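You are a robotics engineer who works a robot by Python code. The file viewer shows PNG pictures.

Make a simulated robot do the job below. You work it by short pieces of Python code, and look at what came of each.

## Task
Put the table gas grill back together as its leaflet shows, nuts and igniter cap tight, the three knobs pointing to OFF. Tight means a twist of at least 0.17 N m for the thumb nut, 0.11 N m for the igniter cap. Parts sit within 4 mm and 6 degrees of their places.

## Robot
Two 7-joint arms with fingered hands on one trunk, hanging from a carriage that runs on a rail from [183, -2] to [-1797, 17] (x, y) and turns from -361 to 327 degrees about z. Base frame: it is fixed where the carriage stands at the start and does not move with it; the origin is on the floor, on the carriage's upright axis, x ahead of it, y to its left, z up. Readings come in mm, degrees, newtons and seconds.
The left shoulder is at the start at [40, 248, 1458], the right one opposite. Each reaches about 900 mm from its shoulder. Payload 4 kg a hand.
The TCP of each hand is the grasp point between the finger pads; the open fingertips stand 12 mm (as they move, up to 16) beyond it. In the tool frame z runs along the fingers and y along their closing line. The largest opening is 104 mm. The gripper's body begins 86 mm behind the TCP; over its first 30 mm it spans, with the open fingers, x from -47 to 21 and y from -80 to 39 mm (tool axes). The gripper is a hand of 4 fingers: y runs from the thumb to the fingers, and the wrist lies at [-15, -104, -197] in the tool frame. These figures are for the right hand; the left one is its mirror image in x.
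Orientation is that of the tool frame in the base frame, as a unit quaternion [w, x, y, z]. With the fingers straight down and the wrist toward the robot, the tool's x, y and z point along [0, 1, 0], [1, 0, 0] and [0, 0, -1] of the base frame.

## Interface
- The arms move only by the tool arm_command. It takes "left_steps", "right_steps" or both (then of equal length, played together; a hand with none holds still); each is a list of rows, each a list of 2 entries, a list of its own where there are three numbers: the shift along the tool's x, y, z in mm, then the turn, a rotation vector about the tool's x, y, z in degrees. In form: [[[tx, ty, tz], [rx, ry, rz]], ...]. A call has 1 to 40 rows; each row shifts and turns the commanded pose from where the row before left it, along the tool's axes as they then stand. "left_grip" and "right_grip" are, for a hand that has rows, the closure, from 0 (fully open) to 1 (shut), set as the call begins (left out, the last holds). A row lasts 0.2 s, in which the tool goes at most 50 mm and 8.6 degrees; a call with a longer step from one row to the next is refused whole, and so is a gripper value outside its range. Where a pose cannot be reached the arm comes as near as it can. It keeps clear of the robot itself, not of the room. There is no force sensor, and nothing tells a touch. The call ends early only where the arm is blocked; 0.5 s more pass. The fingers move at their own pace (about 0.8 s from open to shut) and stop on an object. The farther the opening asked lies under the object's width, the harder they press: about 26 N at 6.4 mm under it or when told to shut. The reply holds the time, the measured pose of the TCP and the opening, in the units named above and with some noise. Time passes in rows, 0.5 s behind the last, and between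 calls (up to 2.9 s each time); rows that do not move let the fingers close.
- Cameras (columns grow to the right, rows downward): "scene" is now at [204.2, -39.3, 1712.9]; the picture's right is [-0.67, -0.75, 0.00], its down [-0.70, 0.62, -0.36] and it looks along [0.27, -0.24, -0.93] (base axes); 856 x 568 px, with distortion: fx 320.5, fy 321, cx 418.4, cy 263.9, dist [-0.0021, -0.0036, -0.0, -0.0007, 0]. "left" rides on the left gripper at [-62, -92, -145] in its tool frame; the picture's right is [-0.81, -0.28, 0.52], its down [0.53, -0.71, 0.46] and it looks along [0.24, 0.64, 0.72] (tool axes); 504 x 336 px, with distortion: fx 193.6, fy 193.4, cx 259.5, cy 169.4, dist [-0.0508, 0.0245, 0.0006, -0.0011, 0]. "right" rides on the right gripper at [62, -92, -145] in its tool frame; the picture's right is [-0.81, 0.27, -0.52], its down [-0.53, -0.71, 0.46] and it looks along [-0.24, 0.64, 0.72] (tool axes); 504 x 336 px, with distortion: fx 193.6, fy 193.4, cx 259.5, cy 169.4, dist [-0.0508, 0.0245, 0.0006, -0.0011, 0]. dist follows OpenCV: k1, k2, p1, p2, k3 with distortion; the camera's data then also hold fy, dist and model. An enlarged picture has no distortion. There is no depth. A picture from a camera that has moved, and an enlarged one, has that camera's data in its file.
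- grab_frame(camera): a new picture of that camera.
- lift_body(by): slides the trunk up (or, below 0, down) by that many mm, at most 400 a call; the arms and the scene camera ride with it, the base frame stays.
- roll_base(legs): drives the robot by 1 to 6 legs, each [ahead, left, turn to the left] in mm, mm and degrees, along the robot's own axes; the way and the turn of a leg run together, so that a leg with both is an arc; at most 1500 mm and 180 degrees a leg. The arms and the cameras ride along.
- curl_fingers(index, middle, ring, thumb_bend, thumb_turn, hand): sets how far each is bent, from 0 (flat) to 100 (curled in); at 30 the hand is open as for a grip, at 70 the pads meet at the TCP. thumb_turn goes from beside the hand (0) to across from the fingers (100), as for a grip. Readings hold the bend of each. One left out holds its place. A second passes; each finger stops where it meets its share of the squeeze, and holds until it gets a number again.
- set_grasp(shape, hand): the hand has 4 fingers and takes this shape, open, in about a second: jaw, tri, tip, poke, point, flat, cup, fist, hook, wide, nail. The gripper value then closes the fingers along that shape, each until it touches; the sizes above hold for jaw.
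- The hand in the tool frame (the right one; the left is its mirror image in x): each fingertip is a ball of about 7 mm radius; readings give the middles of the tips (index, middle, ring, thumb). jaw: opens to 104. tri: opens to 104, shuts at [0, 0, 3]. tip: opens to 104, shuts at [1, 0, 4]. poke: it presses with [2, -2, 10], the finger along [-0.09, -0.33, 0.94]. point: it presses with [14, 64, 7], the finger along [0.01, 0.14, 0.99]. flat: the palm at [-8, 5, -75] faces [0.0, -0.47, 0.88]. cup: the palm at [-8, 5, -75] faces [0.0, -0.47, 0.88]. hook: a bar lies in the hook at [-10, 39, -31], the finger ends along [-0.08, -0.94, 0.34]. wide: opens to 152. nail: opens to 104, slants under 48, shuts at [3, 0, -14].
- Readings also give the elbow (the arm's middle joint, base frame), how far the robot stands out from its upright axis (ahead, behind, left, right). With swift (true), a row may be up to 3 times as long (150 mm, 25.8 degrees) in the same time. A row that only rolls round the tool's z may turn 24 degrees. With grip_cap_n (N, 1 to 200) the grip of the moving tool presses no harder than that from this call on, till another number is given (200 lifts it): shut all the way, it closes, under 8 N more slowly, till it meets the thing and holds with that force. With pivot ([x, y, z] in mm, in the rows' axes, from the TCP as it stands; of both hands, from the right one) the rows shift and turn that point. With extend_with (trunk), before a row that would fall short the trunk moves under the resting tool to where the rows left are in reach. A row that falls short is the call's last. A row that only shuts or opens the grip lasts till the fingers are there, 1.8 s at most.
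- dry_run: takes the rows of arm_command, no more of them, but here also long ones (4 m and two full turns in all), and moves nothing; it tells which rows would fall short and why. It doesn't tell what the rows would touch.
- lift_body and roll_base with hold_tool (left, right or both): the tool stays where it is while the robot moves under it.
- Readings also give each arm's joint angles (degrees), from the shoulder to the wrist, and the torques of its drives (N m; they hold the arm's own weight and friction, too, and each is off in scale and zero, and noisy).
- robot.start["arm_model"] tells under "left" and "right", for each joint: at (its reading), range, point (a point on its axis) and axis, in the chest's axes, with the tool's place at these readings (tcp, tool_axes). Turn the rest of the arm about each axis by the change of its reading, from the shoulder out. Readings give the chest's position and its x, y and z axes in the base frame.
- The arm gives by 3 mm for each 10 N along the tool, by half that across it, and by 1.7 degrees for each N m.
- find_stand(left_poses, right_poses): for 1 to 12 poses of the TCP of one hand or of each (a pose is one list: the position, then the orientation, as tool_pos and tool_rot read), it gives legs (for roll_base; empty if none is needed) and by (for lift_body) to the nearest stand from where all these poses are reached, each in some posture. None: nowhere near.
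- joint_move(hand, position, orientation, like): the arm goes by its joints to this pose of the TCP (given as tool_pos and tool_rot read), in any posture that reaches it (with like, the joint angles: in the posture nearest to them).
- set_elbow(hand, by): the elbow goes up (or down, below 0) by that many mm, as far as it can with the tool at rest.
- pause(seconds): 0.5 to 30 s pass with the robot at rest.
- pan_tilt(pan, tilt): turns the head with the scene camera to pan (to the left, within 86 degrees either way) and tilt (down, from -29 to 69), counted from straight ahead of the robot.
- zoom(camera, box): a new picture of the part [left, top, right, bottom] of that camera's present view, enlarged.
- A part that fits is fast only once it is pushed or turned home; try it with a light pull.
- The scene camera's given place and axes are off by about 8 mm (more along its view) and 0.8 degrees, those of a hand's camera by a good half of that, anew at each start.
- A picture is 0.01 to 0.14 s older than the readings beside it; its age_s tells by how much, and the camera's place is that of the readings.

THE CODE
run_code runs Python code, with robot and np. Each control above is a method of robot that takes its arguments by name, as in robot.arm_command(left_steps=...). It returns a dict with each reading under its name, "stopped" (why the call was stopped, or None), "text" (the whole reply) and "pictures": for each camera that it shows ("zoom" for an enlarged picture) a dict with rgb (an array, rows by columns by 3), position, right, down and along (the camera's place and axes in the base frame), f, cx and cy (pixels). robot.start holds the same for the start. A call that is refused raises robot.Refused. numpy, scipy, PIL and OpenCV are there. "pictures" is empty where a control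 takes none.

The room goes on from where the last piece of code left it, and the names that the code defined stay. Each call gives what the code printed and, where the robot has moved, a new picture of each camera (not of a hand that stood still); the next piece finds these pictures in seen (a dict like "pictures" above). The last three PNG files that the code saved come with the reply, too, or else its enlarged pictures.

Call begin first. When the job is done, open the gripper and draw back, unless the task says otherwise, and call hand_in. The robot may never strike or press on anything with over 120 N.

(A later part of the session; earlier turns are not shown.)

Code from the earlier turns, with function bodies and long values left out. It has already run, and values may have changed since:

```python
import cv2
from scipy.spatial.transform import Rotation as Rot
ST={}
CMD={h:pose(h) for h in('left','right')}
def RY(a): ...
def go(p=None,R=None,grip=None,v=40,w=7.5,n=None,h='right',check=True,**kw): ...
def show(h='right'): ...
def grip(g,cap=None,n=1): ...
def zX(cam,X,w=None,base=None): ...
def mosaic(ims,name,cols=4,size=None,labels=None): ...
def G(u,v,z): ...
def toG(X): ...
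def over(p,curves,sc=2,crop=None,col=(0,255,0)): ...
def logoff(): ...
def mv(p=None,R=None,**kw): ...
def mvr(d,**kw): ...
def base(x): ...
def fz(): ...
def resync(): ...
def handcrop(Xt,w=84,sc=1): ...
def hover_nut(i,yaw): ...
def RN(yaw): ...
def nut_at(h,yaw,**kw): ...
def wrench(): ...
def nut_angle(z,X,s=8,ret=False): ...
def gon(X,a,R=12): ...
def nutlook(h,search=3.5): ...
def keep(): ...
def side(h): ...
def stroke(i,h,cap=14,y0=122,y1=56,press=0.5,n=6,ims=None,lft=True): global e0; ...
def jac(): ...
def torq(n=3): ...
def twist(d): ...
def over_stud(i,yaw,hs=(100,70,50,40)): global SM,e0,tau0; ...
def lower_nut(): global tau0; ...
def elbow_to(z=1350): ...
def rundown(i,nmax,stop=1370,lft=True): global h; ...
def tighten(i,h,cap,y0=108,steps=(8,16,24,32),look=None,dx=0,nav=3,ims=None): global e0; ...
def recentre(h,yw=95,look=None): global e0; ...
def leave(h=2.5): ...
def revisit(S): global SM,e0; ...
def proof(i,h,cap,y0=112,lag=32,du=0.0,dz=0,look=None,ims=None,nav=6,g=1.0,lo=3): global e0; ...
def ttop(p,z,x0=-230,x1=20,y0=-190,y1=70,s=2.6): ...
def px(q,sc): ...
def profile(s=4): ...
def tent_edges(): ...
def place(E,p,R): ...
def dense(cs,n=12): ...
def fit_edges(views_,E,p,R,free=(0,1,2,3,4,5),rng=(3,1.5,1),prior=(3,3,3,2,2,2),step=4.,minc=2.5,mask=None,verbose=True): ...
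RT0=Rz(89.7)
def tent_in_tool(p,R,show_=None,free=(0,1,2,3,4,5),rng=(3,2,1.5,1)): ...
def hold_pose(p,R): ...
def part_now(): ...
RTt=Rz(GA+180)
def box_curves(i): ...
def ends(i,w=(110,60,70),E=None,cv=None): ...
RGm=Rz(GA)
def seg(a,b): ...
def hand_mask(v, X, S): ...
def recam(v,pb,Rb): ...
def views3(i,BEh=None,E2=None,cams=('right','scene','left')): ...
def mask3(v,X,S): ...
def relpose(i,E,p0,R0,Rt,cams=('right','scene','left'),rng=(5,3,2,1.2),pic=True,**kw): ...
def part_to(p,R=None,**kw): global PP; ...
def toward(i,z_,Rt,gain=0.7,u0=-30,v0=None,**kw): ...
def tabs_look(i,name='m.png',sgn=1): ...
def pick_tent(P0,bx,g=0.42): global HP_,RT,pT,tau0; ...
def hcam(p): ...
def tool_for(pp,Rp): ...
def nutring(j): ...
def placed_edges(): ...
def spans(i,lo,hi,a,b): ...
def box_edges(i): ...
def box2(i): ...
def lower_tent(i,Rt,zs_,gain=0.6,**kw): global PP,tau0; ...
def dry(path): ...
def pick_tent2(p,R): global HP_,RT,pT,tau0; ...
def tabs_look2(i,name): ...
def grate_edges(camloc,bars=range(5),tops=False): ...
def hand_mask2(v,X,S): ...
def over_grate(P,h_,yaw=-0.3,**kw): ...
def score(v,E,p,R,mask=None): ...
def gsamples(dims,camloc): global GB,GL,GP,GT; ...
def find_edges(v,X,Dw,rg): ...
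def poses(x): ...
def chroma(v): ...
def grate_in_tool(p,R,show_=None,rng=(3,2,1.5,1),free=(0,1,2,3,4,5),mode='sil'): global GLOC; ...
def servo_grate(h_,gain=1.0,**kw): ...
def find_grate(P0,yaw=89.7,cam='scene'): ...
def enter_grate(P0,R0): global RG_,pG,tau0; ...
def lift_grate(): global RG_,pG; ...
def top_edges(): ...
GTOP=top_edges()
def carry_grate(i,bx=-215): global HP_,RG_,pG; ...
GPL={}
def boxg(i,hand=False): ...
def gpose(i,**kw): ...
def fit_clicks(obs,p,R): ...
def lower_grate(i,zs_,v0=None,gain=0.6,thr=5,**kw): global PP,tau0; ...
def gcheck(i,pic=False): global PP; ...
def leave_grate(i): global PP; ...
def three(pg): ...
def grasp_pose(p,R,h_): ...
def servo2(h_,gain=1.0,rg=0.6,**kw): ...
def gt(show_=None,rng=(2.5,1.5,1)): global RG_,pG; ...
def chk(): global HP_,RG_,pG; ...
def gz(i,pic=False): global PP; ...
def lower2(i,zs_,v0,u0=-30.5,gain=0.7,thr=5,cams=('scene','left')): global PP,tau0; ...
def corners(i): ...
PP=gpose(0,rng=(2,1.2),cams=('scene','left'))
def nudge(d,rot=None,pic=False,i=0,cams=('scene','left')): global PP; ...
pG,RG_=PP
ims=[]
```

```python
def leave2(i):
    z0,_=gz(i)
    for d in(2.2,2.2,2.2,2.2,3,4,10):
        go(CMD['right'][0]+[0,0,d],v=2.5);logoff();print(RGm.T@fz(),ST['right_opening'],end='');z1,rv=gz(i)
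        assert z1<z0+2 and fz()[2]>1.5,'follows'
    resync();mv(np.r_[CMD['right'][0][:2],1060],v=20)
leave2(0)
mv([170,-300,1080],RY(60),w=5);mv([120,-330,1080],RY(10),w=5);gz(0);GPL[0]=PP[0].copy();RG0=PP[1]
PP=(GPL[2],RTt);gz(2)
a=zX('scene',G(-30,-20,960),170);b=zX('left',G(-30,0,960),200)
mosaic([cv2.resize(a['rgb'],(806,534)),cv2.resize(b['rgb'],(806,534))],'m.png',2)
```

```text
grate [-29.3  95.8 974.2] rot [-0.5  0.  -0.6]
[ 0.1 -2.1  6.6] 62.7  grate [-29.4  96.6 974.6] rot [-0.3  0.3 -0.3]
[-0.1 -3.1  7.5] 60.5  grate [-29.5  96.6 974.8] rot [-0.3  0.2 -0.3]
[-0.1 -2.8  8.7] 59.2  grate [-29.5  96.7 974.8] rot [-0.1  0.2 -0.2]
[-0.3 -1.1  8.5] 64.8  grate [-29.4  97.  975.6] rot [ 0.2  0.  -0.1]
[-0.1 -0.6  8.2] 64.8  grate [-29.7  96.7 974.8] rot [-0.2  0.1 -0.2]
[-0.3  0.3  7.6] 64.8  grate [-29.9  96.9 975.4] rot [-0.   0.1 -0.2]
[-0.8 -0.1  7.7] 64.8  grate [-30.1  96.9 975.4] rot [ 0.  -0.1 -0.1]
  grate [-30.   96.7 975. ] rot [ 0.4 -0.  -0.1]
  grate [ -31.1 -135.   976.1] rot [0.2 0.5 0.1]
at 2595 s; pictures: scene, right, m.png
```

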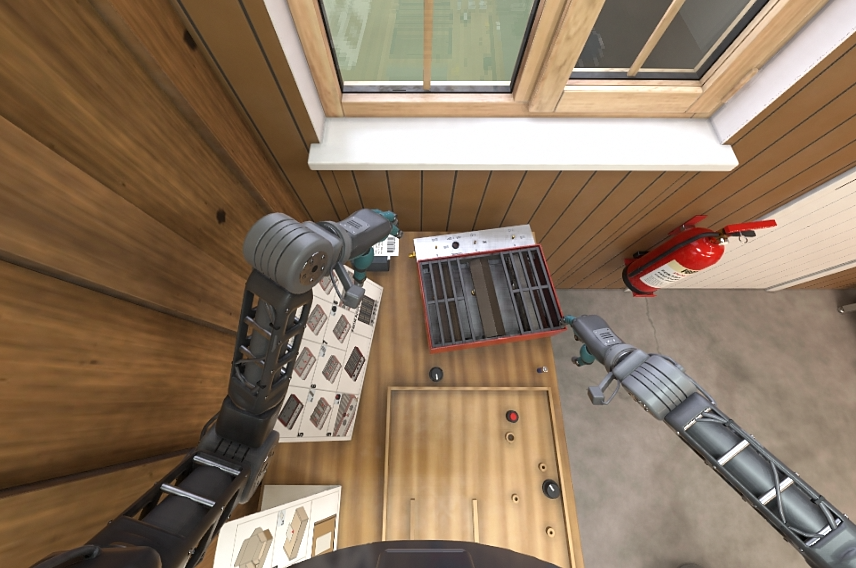

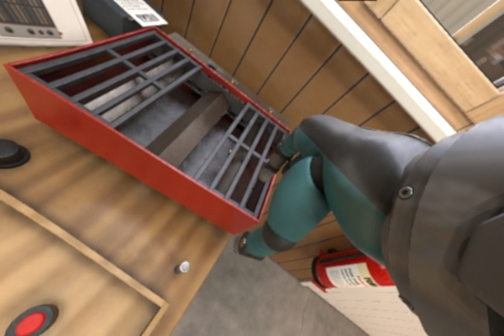

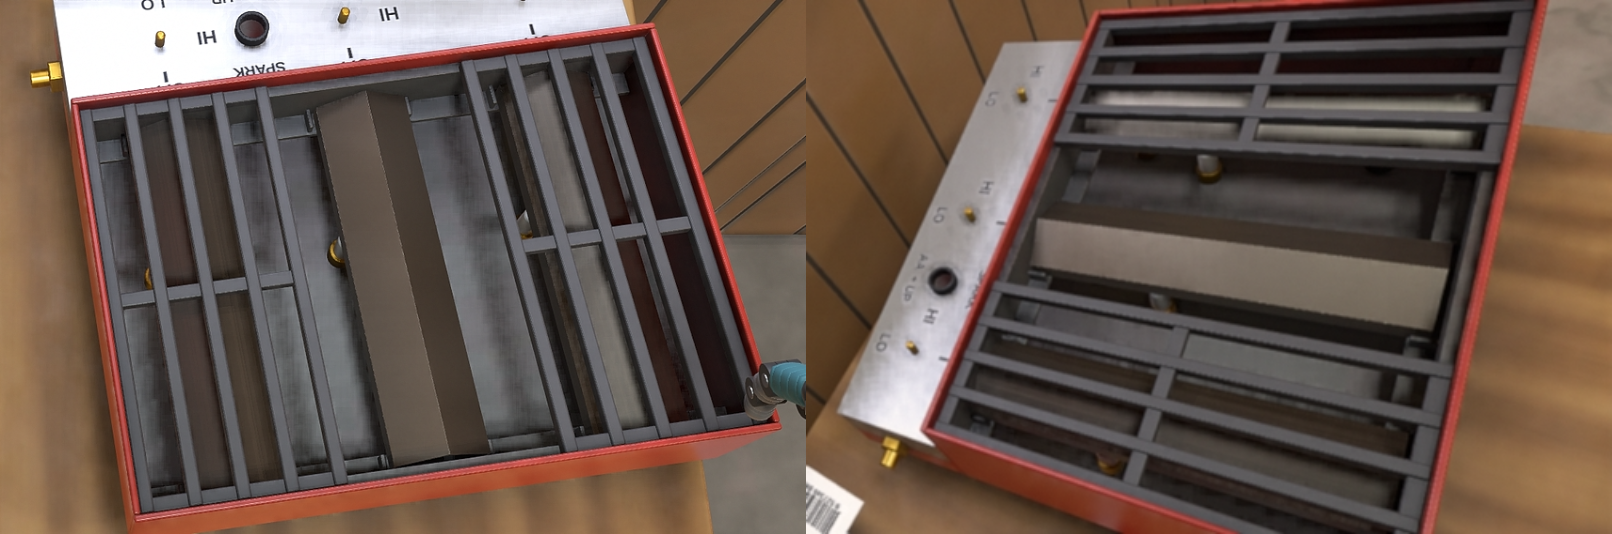

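```python
grip(0.35,cap=200,n=2);elbow_to(1380);base(-930);show()
P0,R0=find_grate(np.array([-565,-52,882.]),89.6)
enter_grate(P0,R0)
```

```text
elbow [-290.5, -491.0, 1385.2] None
base [-934.6    7.9 1559.5] hd -1.07 [526.0, 156.0, 348.0, 577.0]
t 2600.6 pos [-611.9 -329.3 1080.3] yaw 9.3 err [0. 0. 0.] [0.0, 0.0, 0.0] open 68.1 q [-42.9, 49.2, 2.9, 126.7, 23.2, -41.5, 23.2] elb [-1025.6, -482.0, 1387.1]
  fit [-0.13, 1.66, 0.0, 0.0, 0.0, 0.04] n 552 inl 0.98
scene [-565.1  -50.3  882. ] 89.64239229271257
  fit [0.0, 0.01, -0.01, -0.02, -0.01, -0.01] n 388 inl 0.99
  grate in level tool frame [-0.   1.3 30.8] long axis [0.0, 0.8] up [0.8, -0.7]
  fit [0.69, -0.11, -0.46, -0.03, -0.05, -0.04] n 377 inl 1.00
  grate in level tool frame [-0.4  0.8 19.8] long axis [-0.0, 0.8] up [0.8, -0.7]
  fit [0.52, 0.4, 0.22, -0.03, -0.01, -0.01] n 374 inl 0.99
  grate in level tool frame [-0.1  0.7 14.2] long axis [0.0, 0.9] up [0.9, -0.8]
13 [-1.4 -0.4  1.1]
  fit [0.53, 0.71, 0.51, 0.02, 0.1, -0.02] n 372 inl 1.00
  grate in level tool frame [ 0.8  1.  10.6] long axis [-0.0, 0.8] up [0.8, -0.7]
10 [-0.9 -0.4  0.6]
  fit [-0.99, -0.32, -0.54, 0.02, -0.09, 0.01] n 372 inl 1.00
  grate in level tool frame [ 0.1 -0.4  8.9] long axis [-0.0, 0.8] up [0.8, -0.8]
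7 [-2.1 -0.7  1.9]
  fit [0.03, 0.16, -0.25, 0.01, 0.02, 0.01] n 369 inl 1.00
  grate in level tool frame [0.1 0.2 5.4] long axis [-0.0, 0.8] up [0.8, -0.8]
4 [-1.7 -0.3  1.2]
  fit [0.26, 0.07, 0.63, 0.04, 0.03, 0.0] n 360 inl 1.00
  grate in level tool frame [0.  0.6 1.4] long axis [-0.0, 0.8] up [0.8, -0.7]
2 [-2.6 -1.1  1.7]
  fit [-0.32, -0.87, -0.06, -0.04, -0.03, 0.0] n 360 inl 0.99
  grate in level tool frame [-0.8  0.1  0.2] long axis [0.0, 0.8] up [0.8, -0.8]
0 [-2.8 -0.9  2.3]
  fit [0.5, 0.01, 0.24, -0.07, 0.03, -0.05] n 358 inl 1.00
  grate in level tool frame [-0.7  0.7 -2. ] long axis [0.1, 0.9] up [0.9, -0.7]
[[0.1, 39.4, 4.5], [-8.8, -3.8, -47.5], [-24.5, -7.1, -54.2], [-0.1, -41.7, 2.9]]
at 2613 s; pictures: scene, right, left, m.png
```

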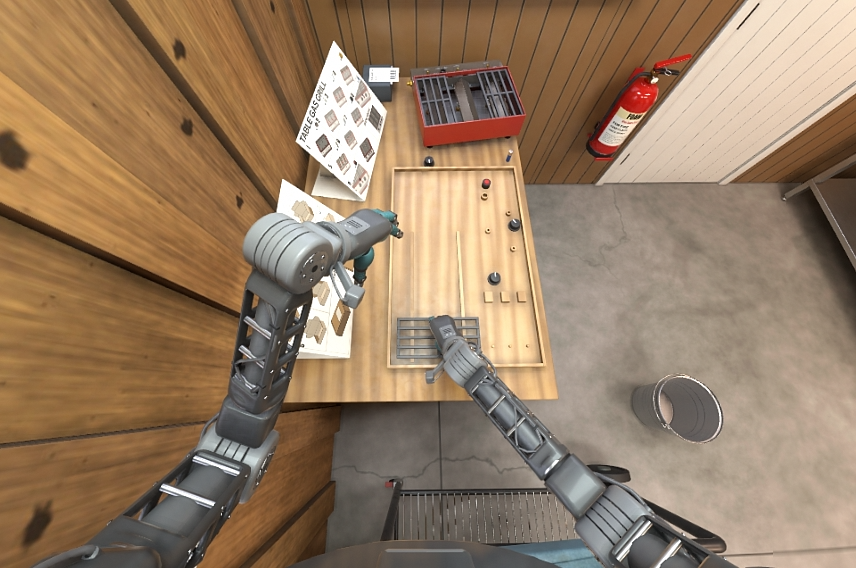

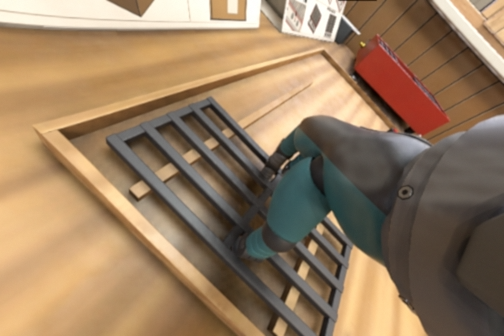

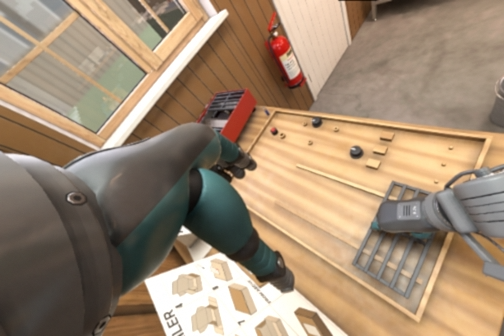

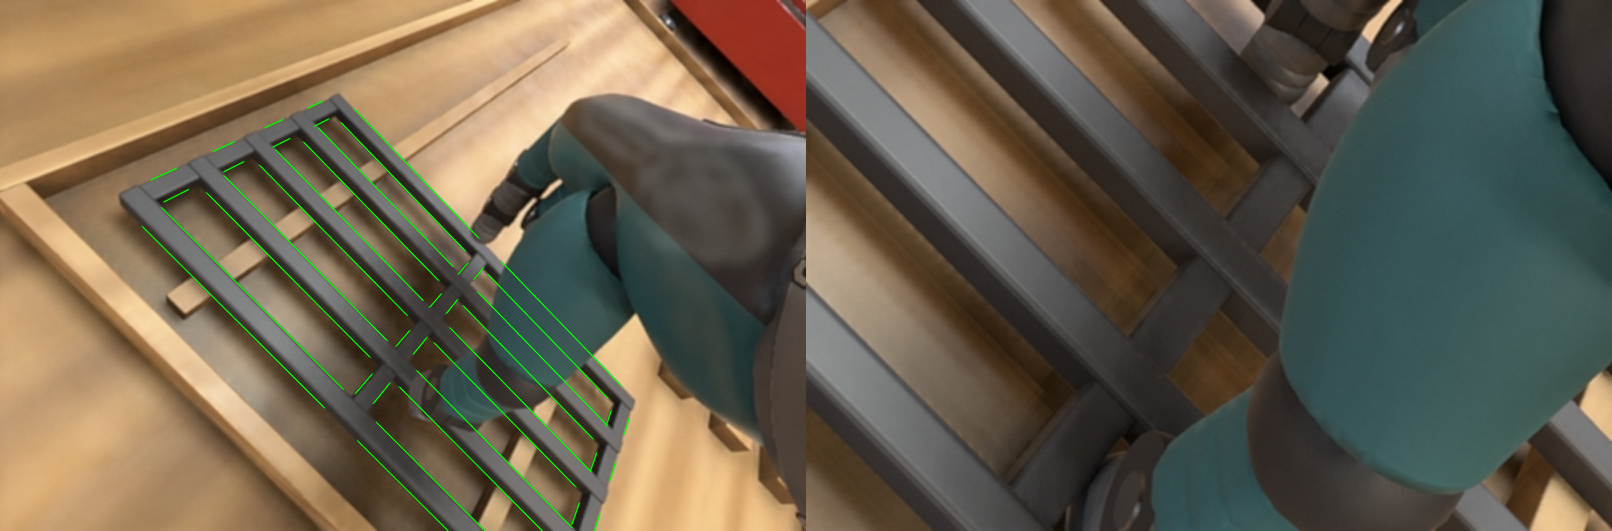

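```python
mvr([0,0,-1.0],v=2);print(fz());pG,RG_=grate_in_tool(pG,RG_)
grip(1.0,cap=200,n=5);print(ST['right_opening'],ST['right_fingertips'],fz());pG,RG_=grate_in_tool(pG,RG_)
for k in range(3):
    go(CMD['right'][0]+[0,0,5],v=2.5);logoff();print(fz());pG,RG_=grate_in_tool(pG+[0,0,4.5],RG_,rng=(4,3,2,1.5,1))
assert GLOC[2]<-0.8 and 47<ST['right_opening']<56
HP_=hold_pose(pG,RG_)
mv(*tool_for(pG+[0,0,50],RG_),v=10);xr=ST['chest position'][0]+430
mv(*tool_for(np.array([xr,-200,1035.]),RT0),v=15,w=2);chk();mv(*tool_for(np.array([xr,-200,1035.]),RTt),w=3.5);chk()
assert GLOC[2]<0.5
base(-205);chk();mv(*tool_for(G(-29.7,-19.2,1015),RTt),v=12);mv(*tool_for(G(-29.7,-19.2,996),RTt),v=8);chk();show()
PP=(pG,RG_);PP=gpose(1,rng=(4,3,2,1.2))
```

```text
[-2.3 -0.1  1.3]
  fit [0.6, 0.15, -0.18, 0.02, 0.06, -0.0] n 357 inl 1.00
  grate in level tool frame [-0.9  1.4 -2.8] long axis [0.1, 0.8] up [0.8, -0.6]
52.1 [[-2.1, 34.8, 3.9], [-9.1, -3.0, -59.5], [-25.1, -3.6, -65.7], [-0.3, -37.4, 2.7]] [-2.7 -0.3 -2.9]
  fit [-0.05, 0.54, 0.73, 0.15, -0.83, 0.95] n 359 inl 1.00
  grate in level tool frame [-0.4  1.4 -3.6] long axis [-0.9, 0.7] up [0.7, -1.5]
[-0.7 -0.5 -7.2]
  fit [-0.09, -0.31, -0.2, -1.22, -1.03, 1.37] n 354 inl 1.00
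  grate in level tool frame [-0.7  1.6 -3.4] long axis [-2.2, 1.9] up [1.8, -2.6]
[-0.2 -0.3 -7.4]
  fit [0.11, 0.3, 0.63, 0.07, 0.01, 0.0] n 357 inl 1.00
  grate in level tool frame [-0.6  1.6 -3.4] long axis [-2.3, 1.8] up [1.7, -2.6]
[ 0.9  0.3 -8.8]
  fit [0.05, 0.16, 0.38, 0.48, 0.06, -0.4] n 359 inl 1.00
  grate in level tool frame [-0.3  1.5 -3.4] long axis [-1.9, 1.3] up [1.3, -2.5]
  fit [-0.13, 0.46, 0.14, 0.76, -0.59, 0.03] n 380 inl 0.88
  grate in level tool frame [ 0.1  1.4 -3.5] long axis [-1.9, 0.6] up [0.5, -3.0]
  fit [-0.65, -0.18, 0.03, 1.58, -1.35, 0.36] n 375 inl 0.83
  grate in level tool frame [ 0.8  1.3 -3.5] long axis [-2.2, 2.2] up [2.0, -4.5]
base [-199.8    2.1 1560.2] hd 0.50 [547.0, 94.0, 348.0, 515.0]
  fit [3.66, -0.51, 2.0, -1.28, 1.45, 0.23] n 353 inl 0.93
  grate in level tool frame [-2.7  0.2 -5.5] long axis [-2.5, 0.5] up [0.4, -3.4]
  fit [-0.03, 0.22, -0.2, 0.4, -0.03, -0.01] n 349 inl 0.87
  grate in level tool frame [-2.7  0.4 -5.3] long axis [-2.5, 0.6] up [0.4, -3.8]
t 2635.4 pos [ 260.9 -182.9  990.6] yaw 112.9 err [-0.3  1.   0.1] [-0.01, 0.19, -0.03] open 49.5 q [32.4, 31.2, -53.5, 66.5, 82.4, -73.7, -96.3] elb [13.7, -391.0, 1323.9]
  fit [-0.31, -0.55, 0.59, -0.35, 1.44, 0.2] n 1323 inl 0.67
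  part at [-29.9 -19.5 996.3] rot [0.3 1.5 0.2] cam shifts [[0.1, 0.9, -0.4], [-0.5, -1.1, 0.0], [-2.0, 0.3, 0.0]]
at 2635 s; pictures: scene, right, left, m.png
```

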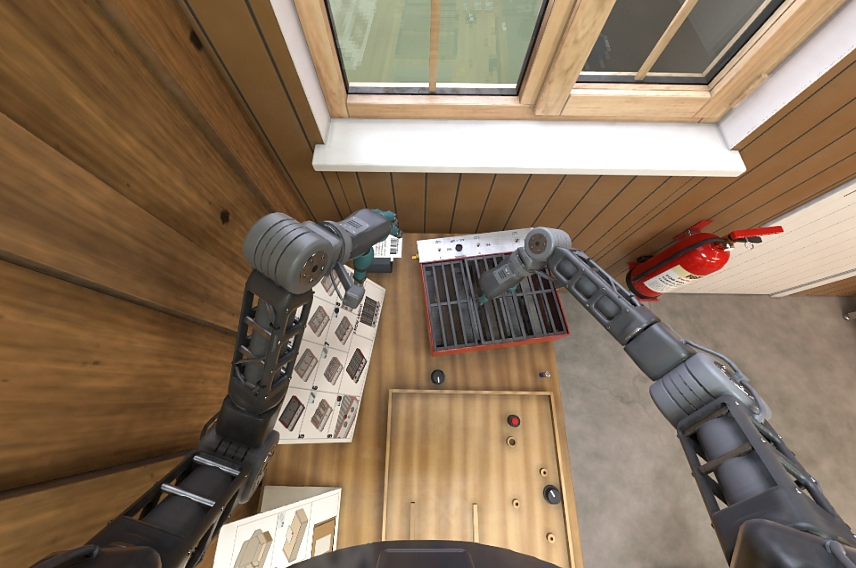

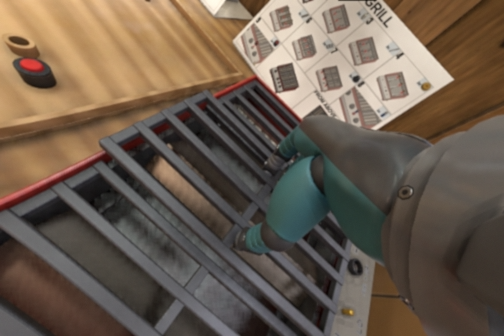

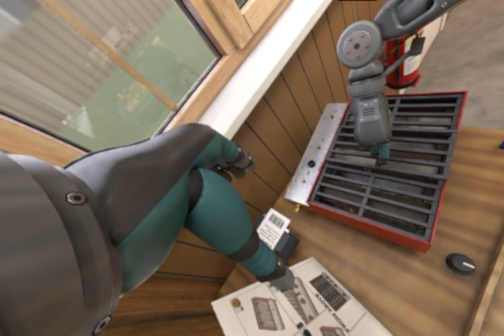

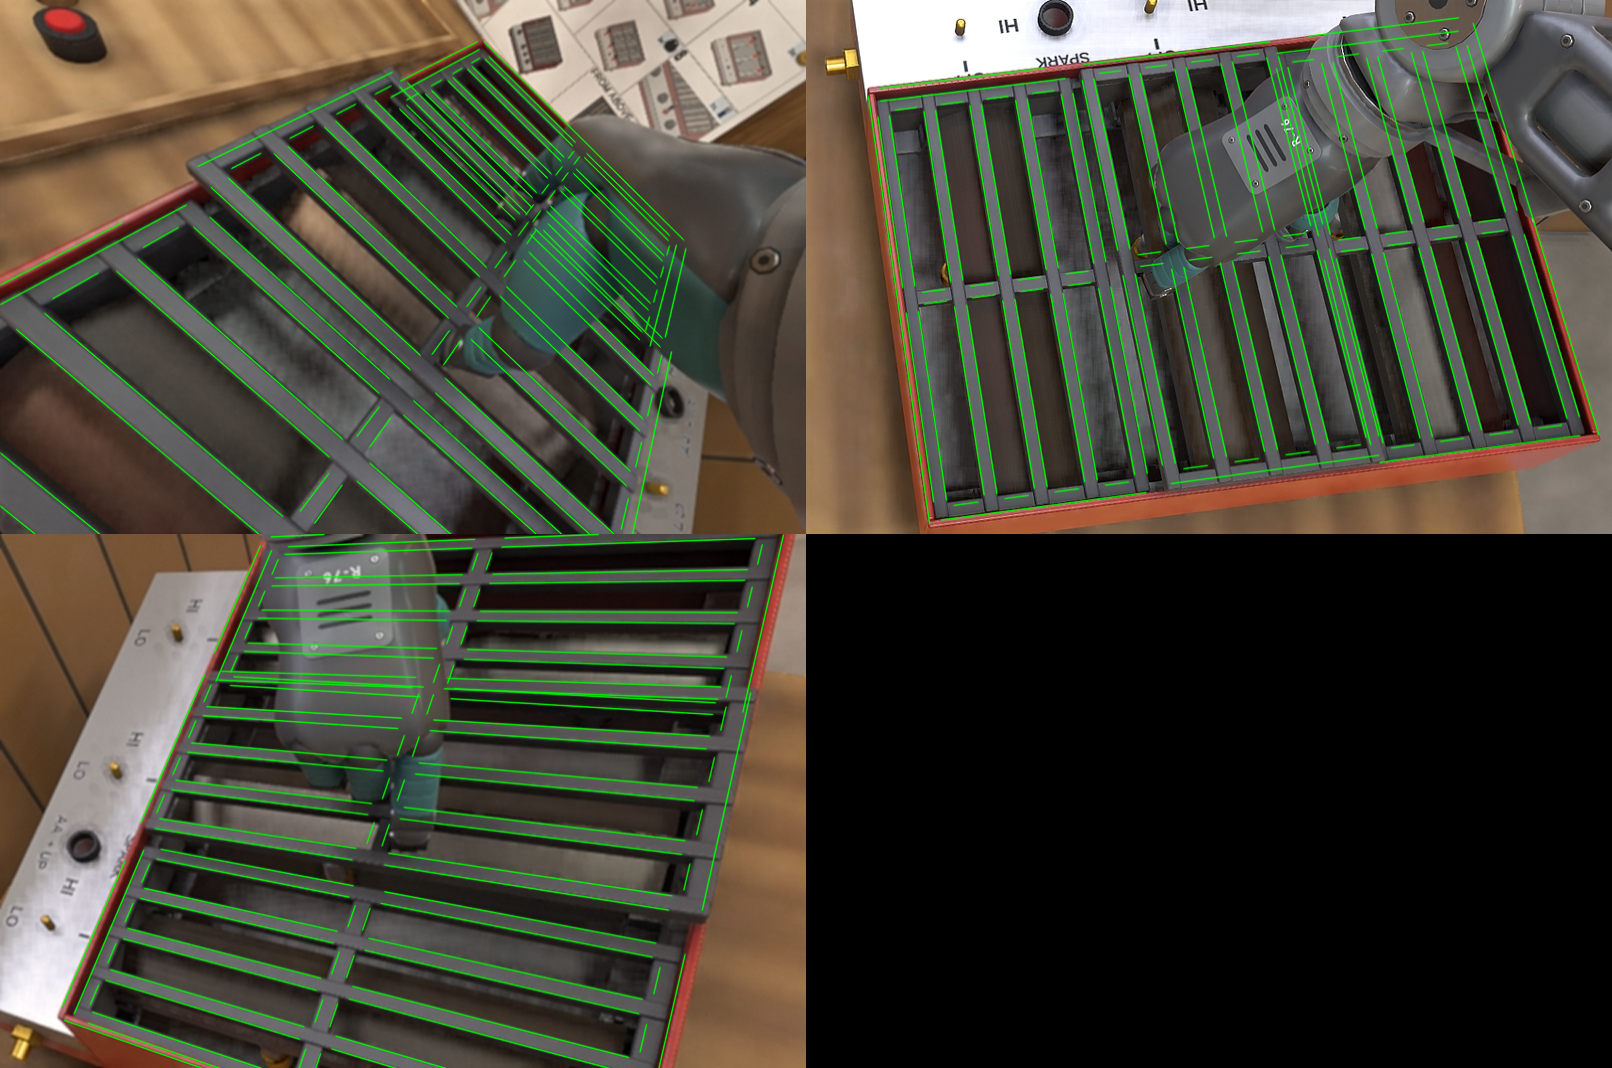

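```python
def refit(i,p,R,ds=((0,0,0),),cams=('right','scene','left'),pic=True):
    global PP
    vs_=views3(i,cams=cams,BEh=boxg(i,True),E2=boxg(i));best=[]
    for d in ds:
        q=fit_edges(vs_,GTOP,p+RGm@np.array(d,float),R,prior=(9,9,9,2,2,2),rng=(2.5,1.5,1.2),verbose=False,mask=mask3);s=sum(score(vv,GTOP,*q,mask3) for vv in vs_);best.append((s,)+q)
        if len(ds)>1: print('   ',d,round(s,3),toG(q[0]))
    PP=max(best,key=lambda b:b[0])[1:];print('  grate',toG(PP[0]),'rot',np.degrees(Rot.from_matrix(RGm.T@PP[1]@RTt.T@RGm).as_rotvec()))
    if pic: mosaic([cv2.resize(over(v,dense(place(GTOP,*PP)),1.6 if v['cam_']!='scene' else 0.942),(806,534)) for v in vs_],'m.png',2)
refit(1,*PP,ds=[(0,0,0),(-3,0,0),(-5,0,0),(-7,0,0),(-4,0,-2),(-6,0,-2)])
```

```text
(0, 0, 0) 11.764 [-30.  -19.5 996.3]
    (-3, 0, 0) 12.264 [-32.8 -19.6 996.2]
    (-5, 0, 0) 12.236 [-33.5 -19.6 996.2]
    (-7, 0, 0) 11.566 [-36.9 -19.6 996.6]
    (-4, 0, -2) 12.262 [-33.2 -19.6 996.1]
    (-6, 0, -2) 12.023 [-34.3 -19.6 996.3]
  grate [-32.8 -19.6 996.2] rot [0.2 1.7 0.1]
at 2635 s; pictures: m.png
```

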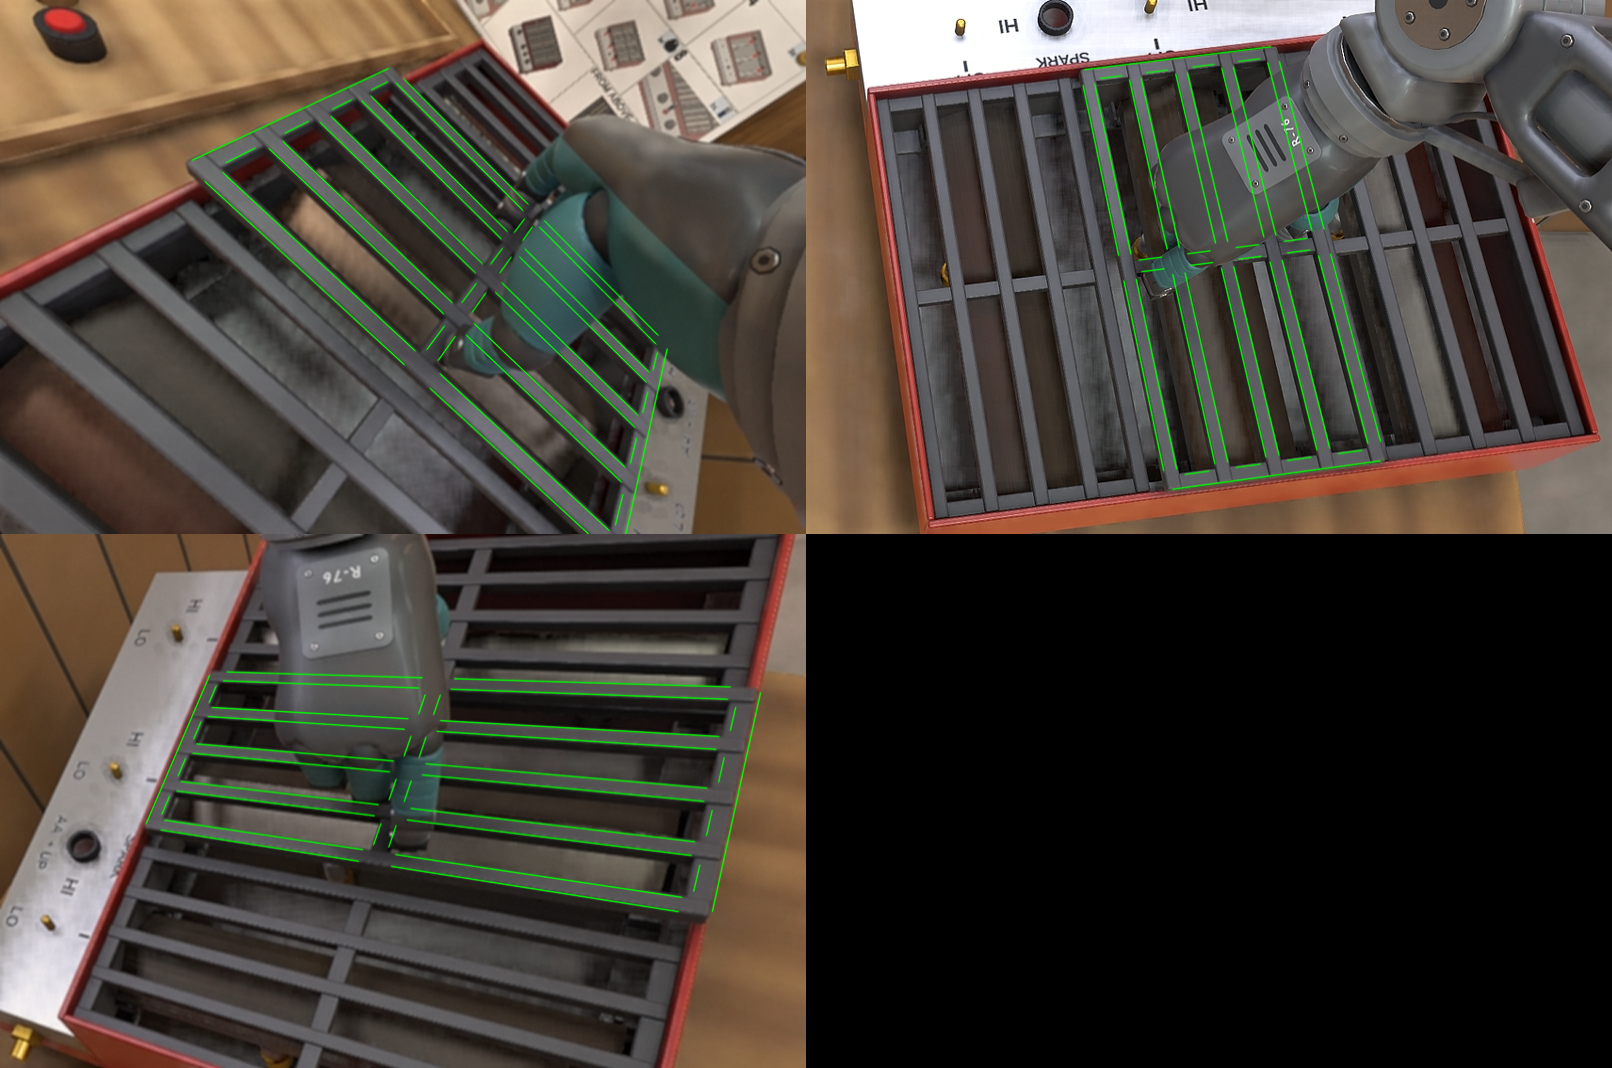

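```python
DS3=[(0,0,0),(-2,0,0),(2,0,0)]
def step3(z_,gain=0.8,u0=-30.0,v0=-19.3,pic=False):
    toward(1,z_,RTt,gain=gain,u0=u0,v0=v0,v=2.5);f=RGm.T@fz();print('z',z_,'force',f,ST['right_opening']);refit(1,*PP,ds=DS3,pic=pic);return f
tau0=torq(1);step3(993);tau0=torq(1);step3(989,0.6,pic=True);corners(1)
```

```text
z 993 force [-0.4 -0.6  1.3] 49.5
    (0, 0, 0) 12.348 [-30.1 -19.7 993. ]
    (-2, 0, 0) 12.392 [-31.5 -19.7 992.8]
    (2, 0, 0) 12.339 [-30.  -19.7 993.1]
  grate [-31.5 -19.7 992.8] rot [0.2 0.2 0.1]
z 989 force [-0.1  0.2 -0.8] 49.5
    (0, 0, 0) 12.591 [-30.9 -19.1 989.5]
    (-2, 0, 0) 12.541 [-31.4 -19.1 989.5]
    (2, 0, 0) 12.534 [-29.4 -19.  989.6]
  grate [-30.9 -19.1 989.5] rot [0.3 0.1 0.2]
at 2637 s; pictures: scene, right, m.png, c.png
```

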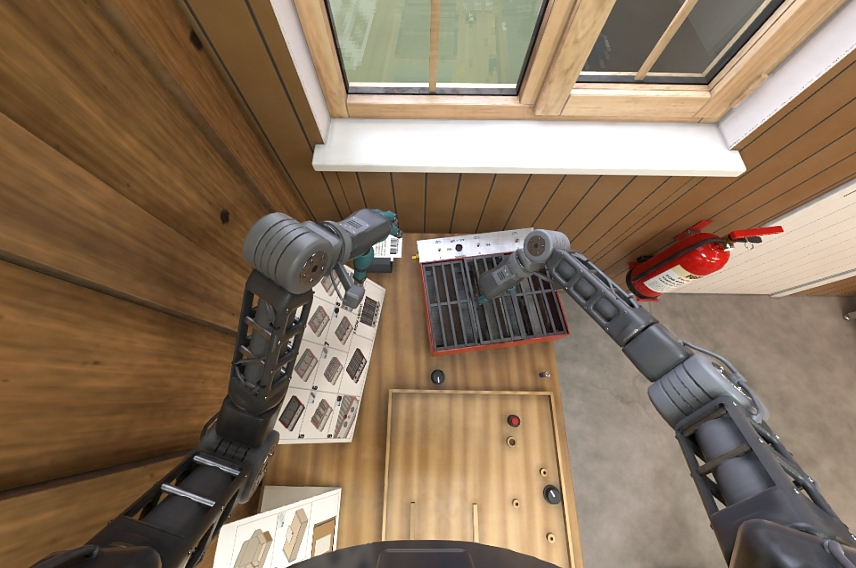

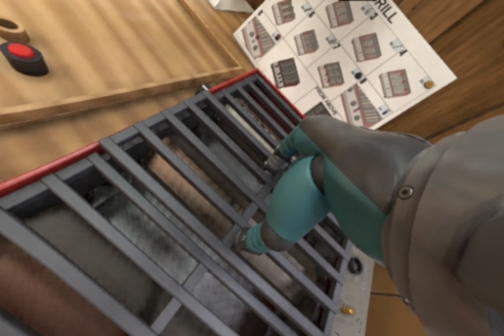

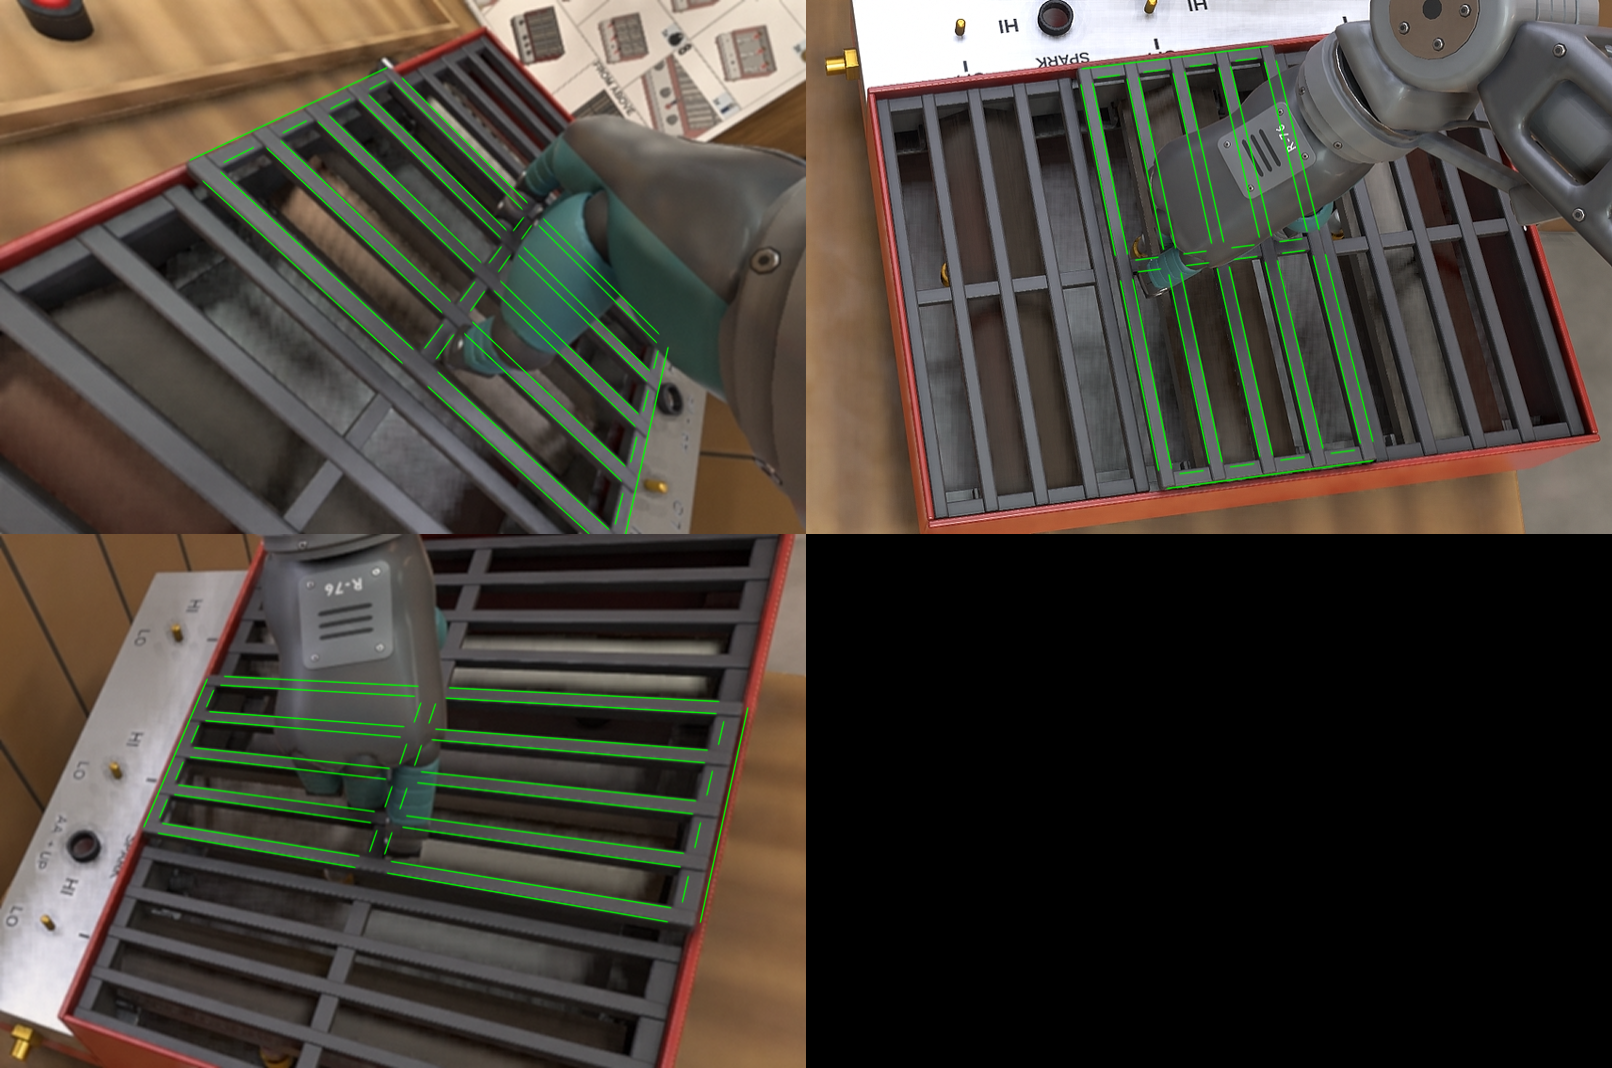

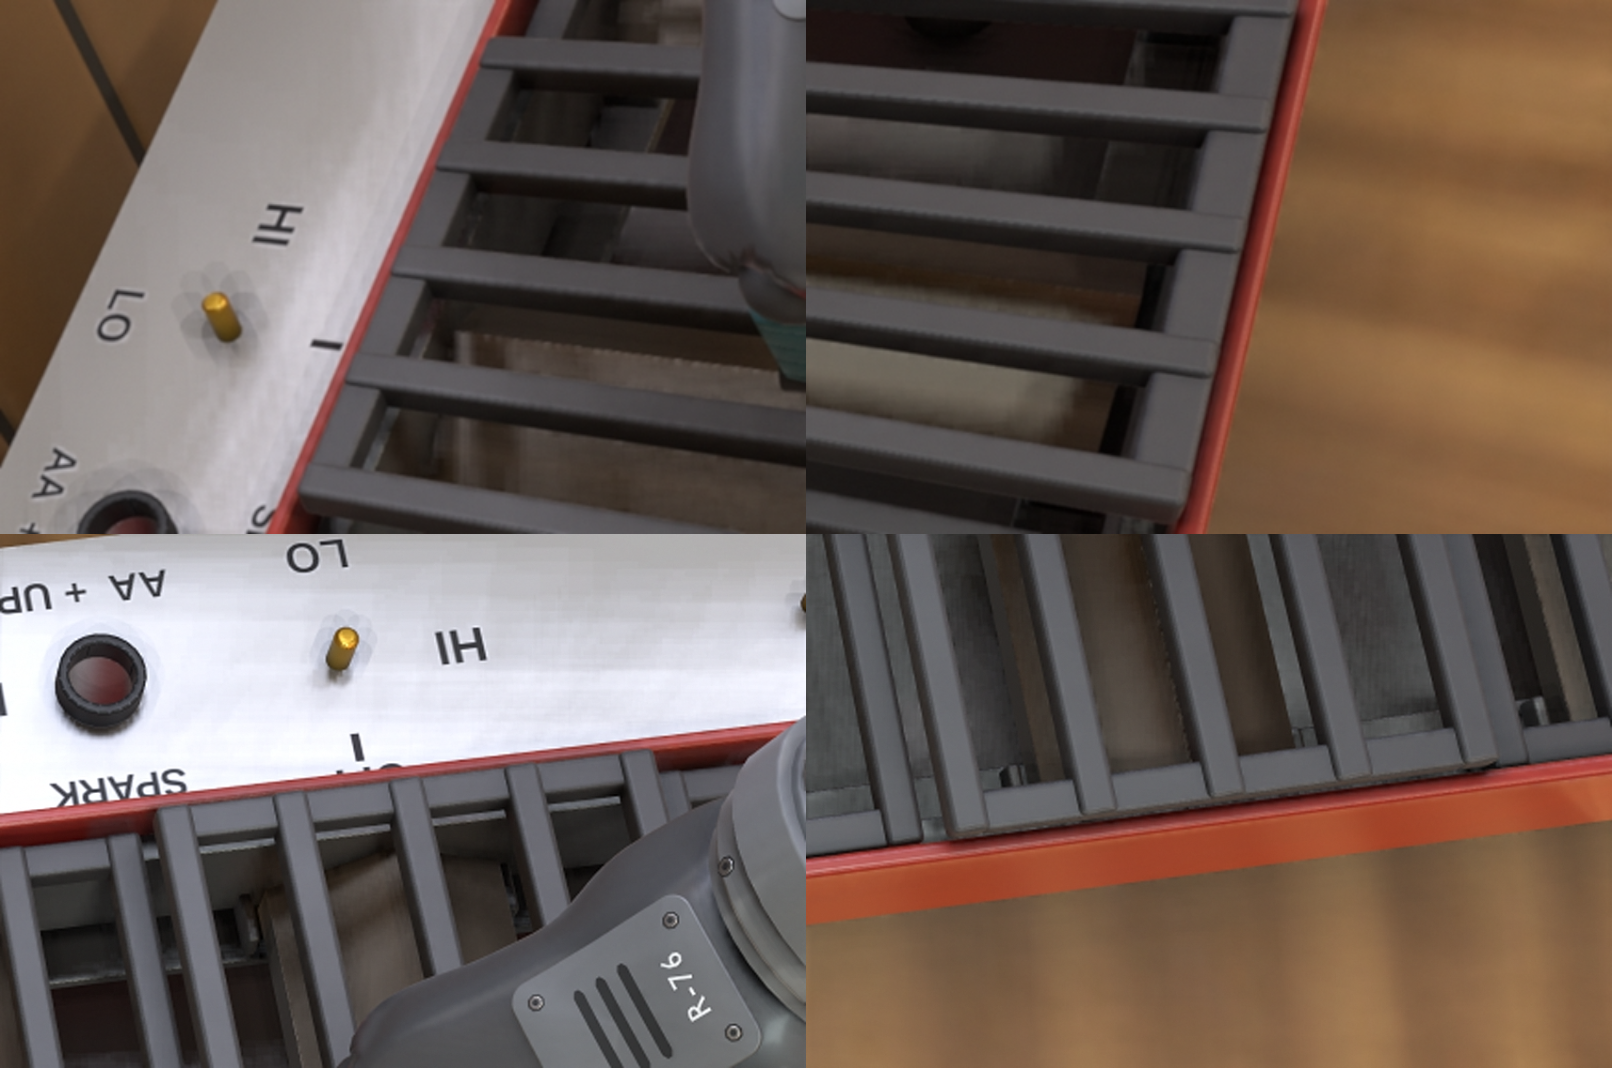

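```python
DS3=[(0,0,0)]
for z_ in(987,984.8,982.5,980.3,978,976):
    f=step3(z_,0.4,u0=-30.0);rv=np.degrees(Rot.from_matrix(RGm.T@PP[1]@RTt.T@RGm).as_rotvec())
    if f[2]>3.5 or np.abs(rv).max()>1.3: break
refit(1,*PP,ds=[(0,0,0),(-2,0,0),(2,0,0)]);corners(1)
```

```text
z 987 force [-0.2 -0.3 -0.8] 49.5
  grate [-30.4 -20.1 986.9] rot [ 0.3 -0.   0.1]
z 984.8 force [ 0.2 -0.3 -0.3] 49.4
  grate [-30.5 -19.8 985. ] rot [ 0.1 -0.7  0.1]
z 982.5 force [-0.2  0.4  0.1] 49.4
  grate [-30.6 -18.6 982.4] rot [-0.1  0.2 -0.4]
z 980.3 force [ 0.3  0.4 -1.3] 49.4
  grate [-30.4 -19.  980.1] rot [ 0.1 -0.4  0.1]
z 978 force [-0.2  0.1  0.4] 49.4
  grate [-30.6 -19.  978. ] rot [-0.  -0.3  0.1]
z 976 force [-0.3  0.1 -0.9] 49.4
  grate [-30.5 -20.  975.5] rot [-0.   0.2  0.1]
    (0, 0, 0) 13.421 [-30.5 -20.  975.4]
    (-2, 0, 0) 13.424 [-30.5 -20.  975.4]
    (2, 0, 0) 13.419 [-30.4 -20.  975.4]
  grate [-30.5 -20.  975.4] rot [-0.   0.2  0.1]
at 2641 s; pictures: scene, right, m.png, c.png
```

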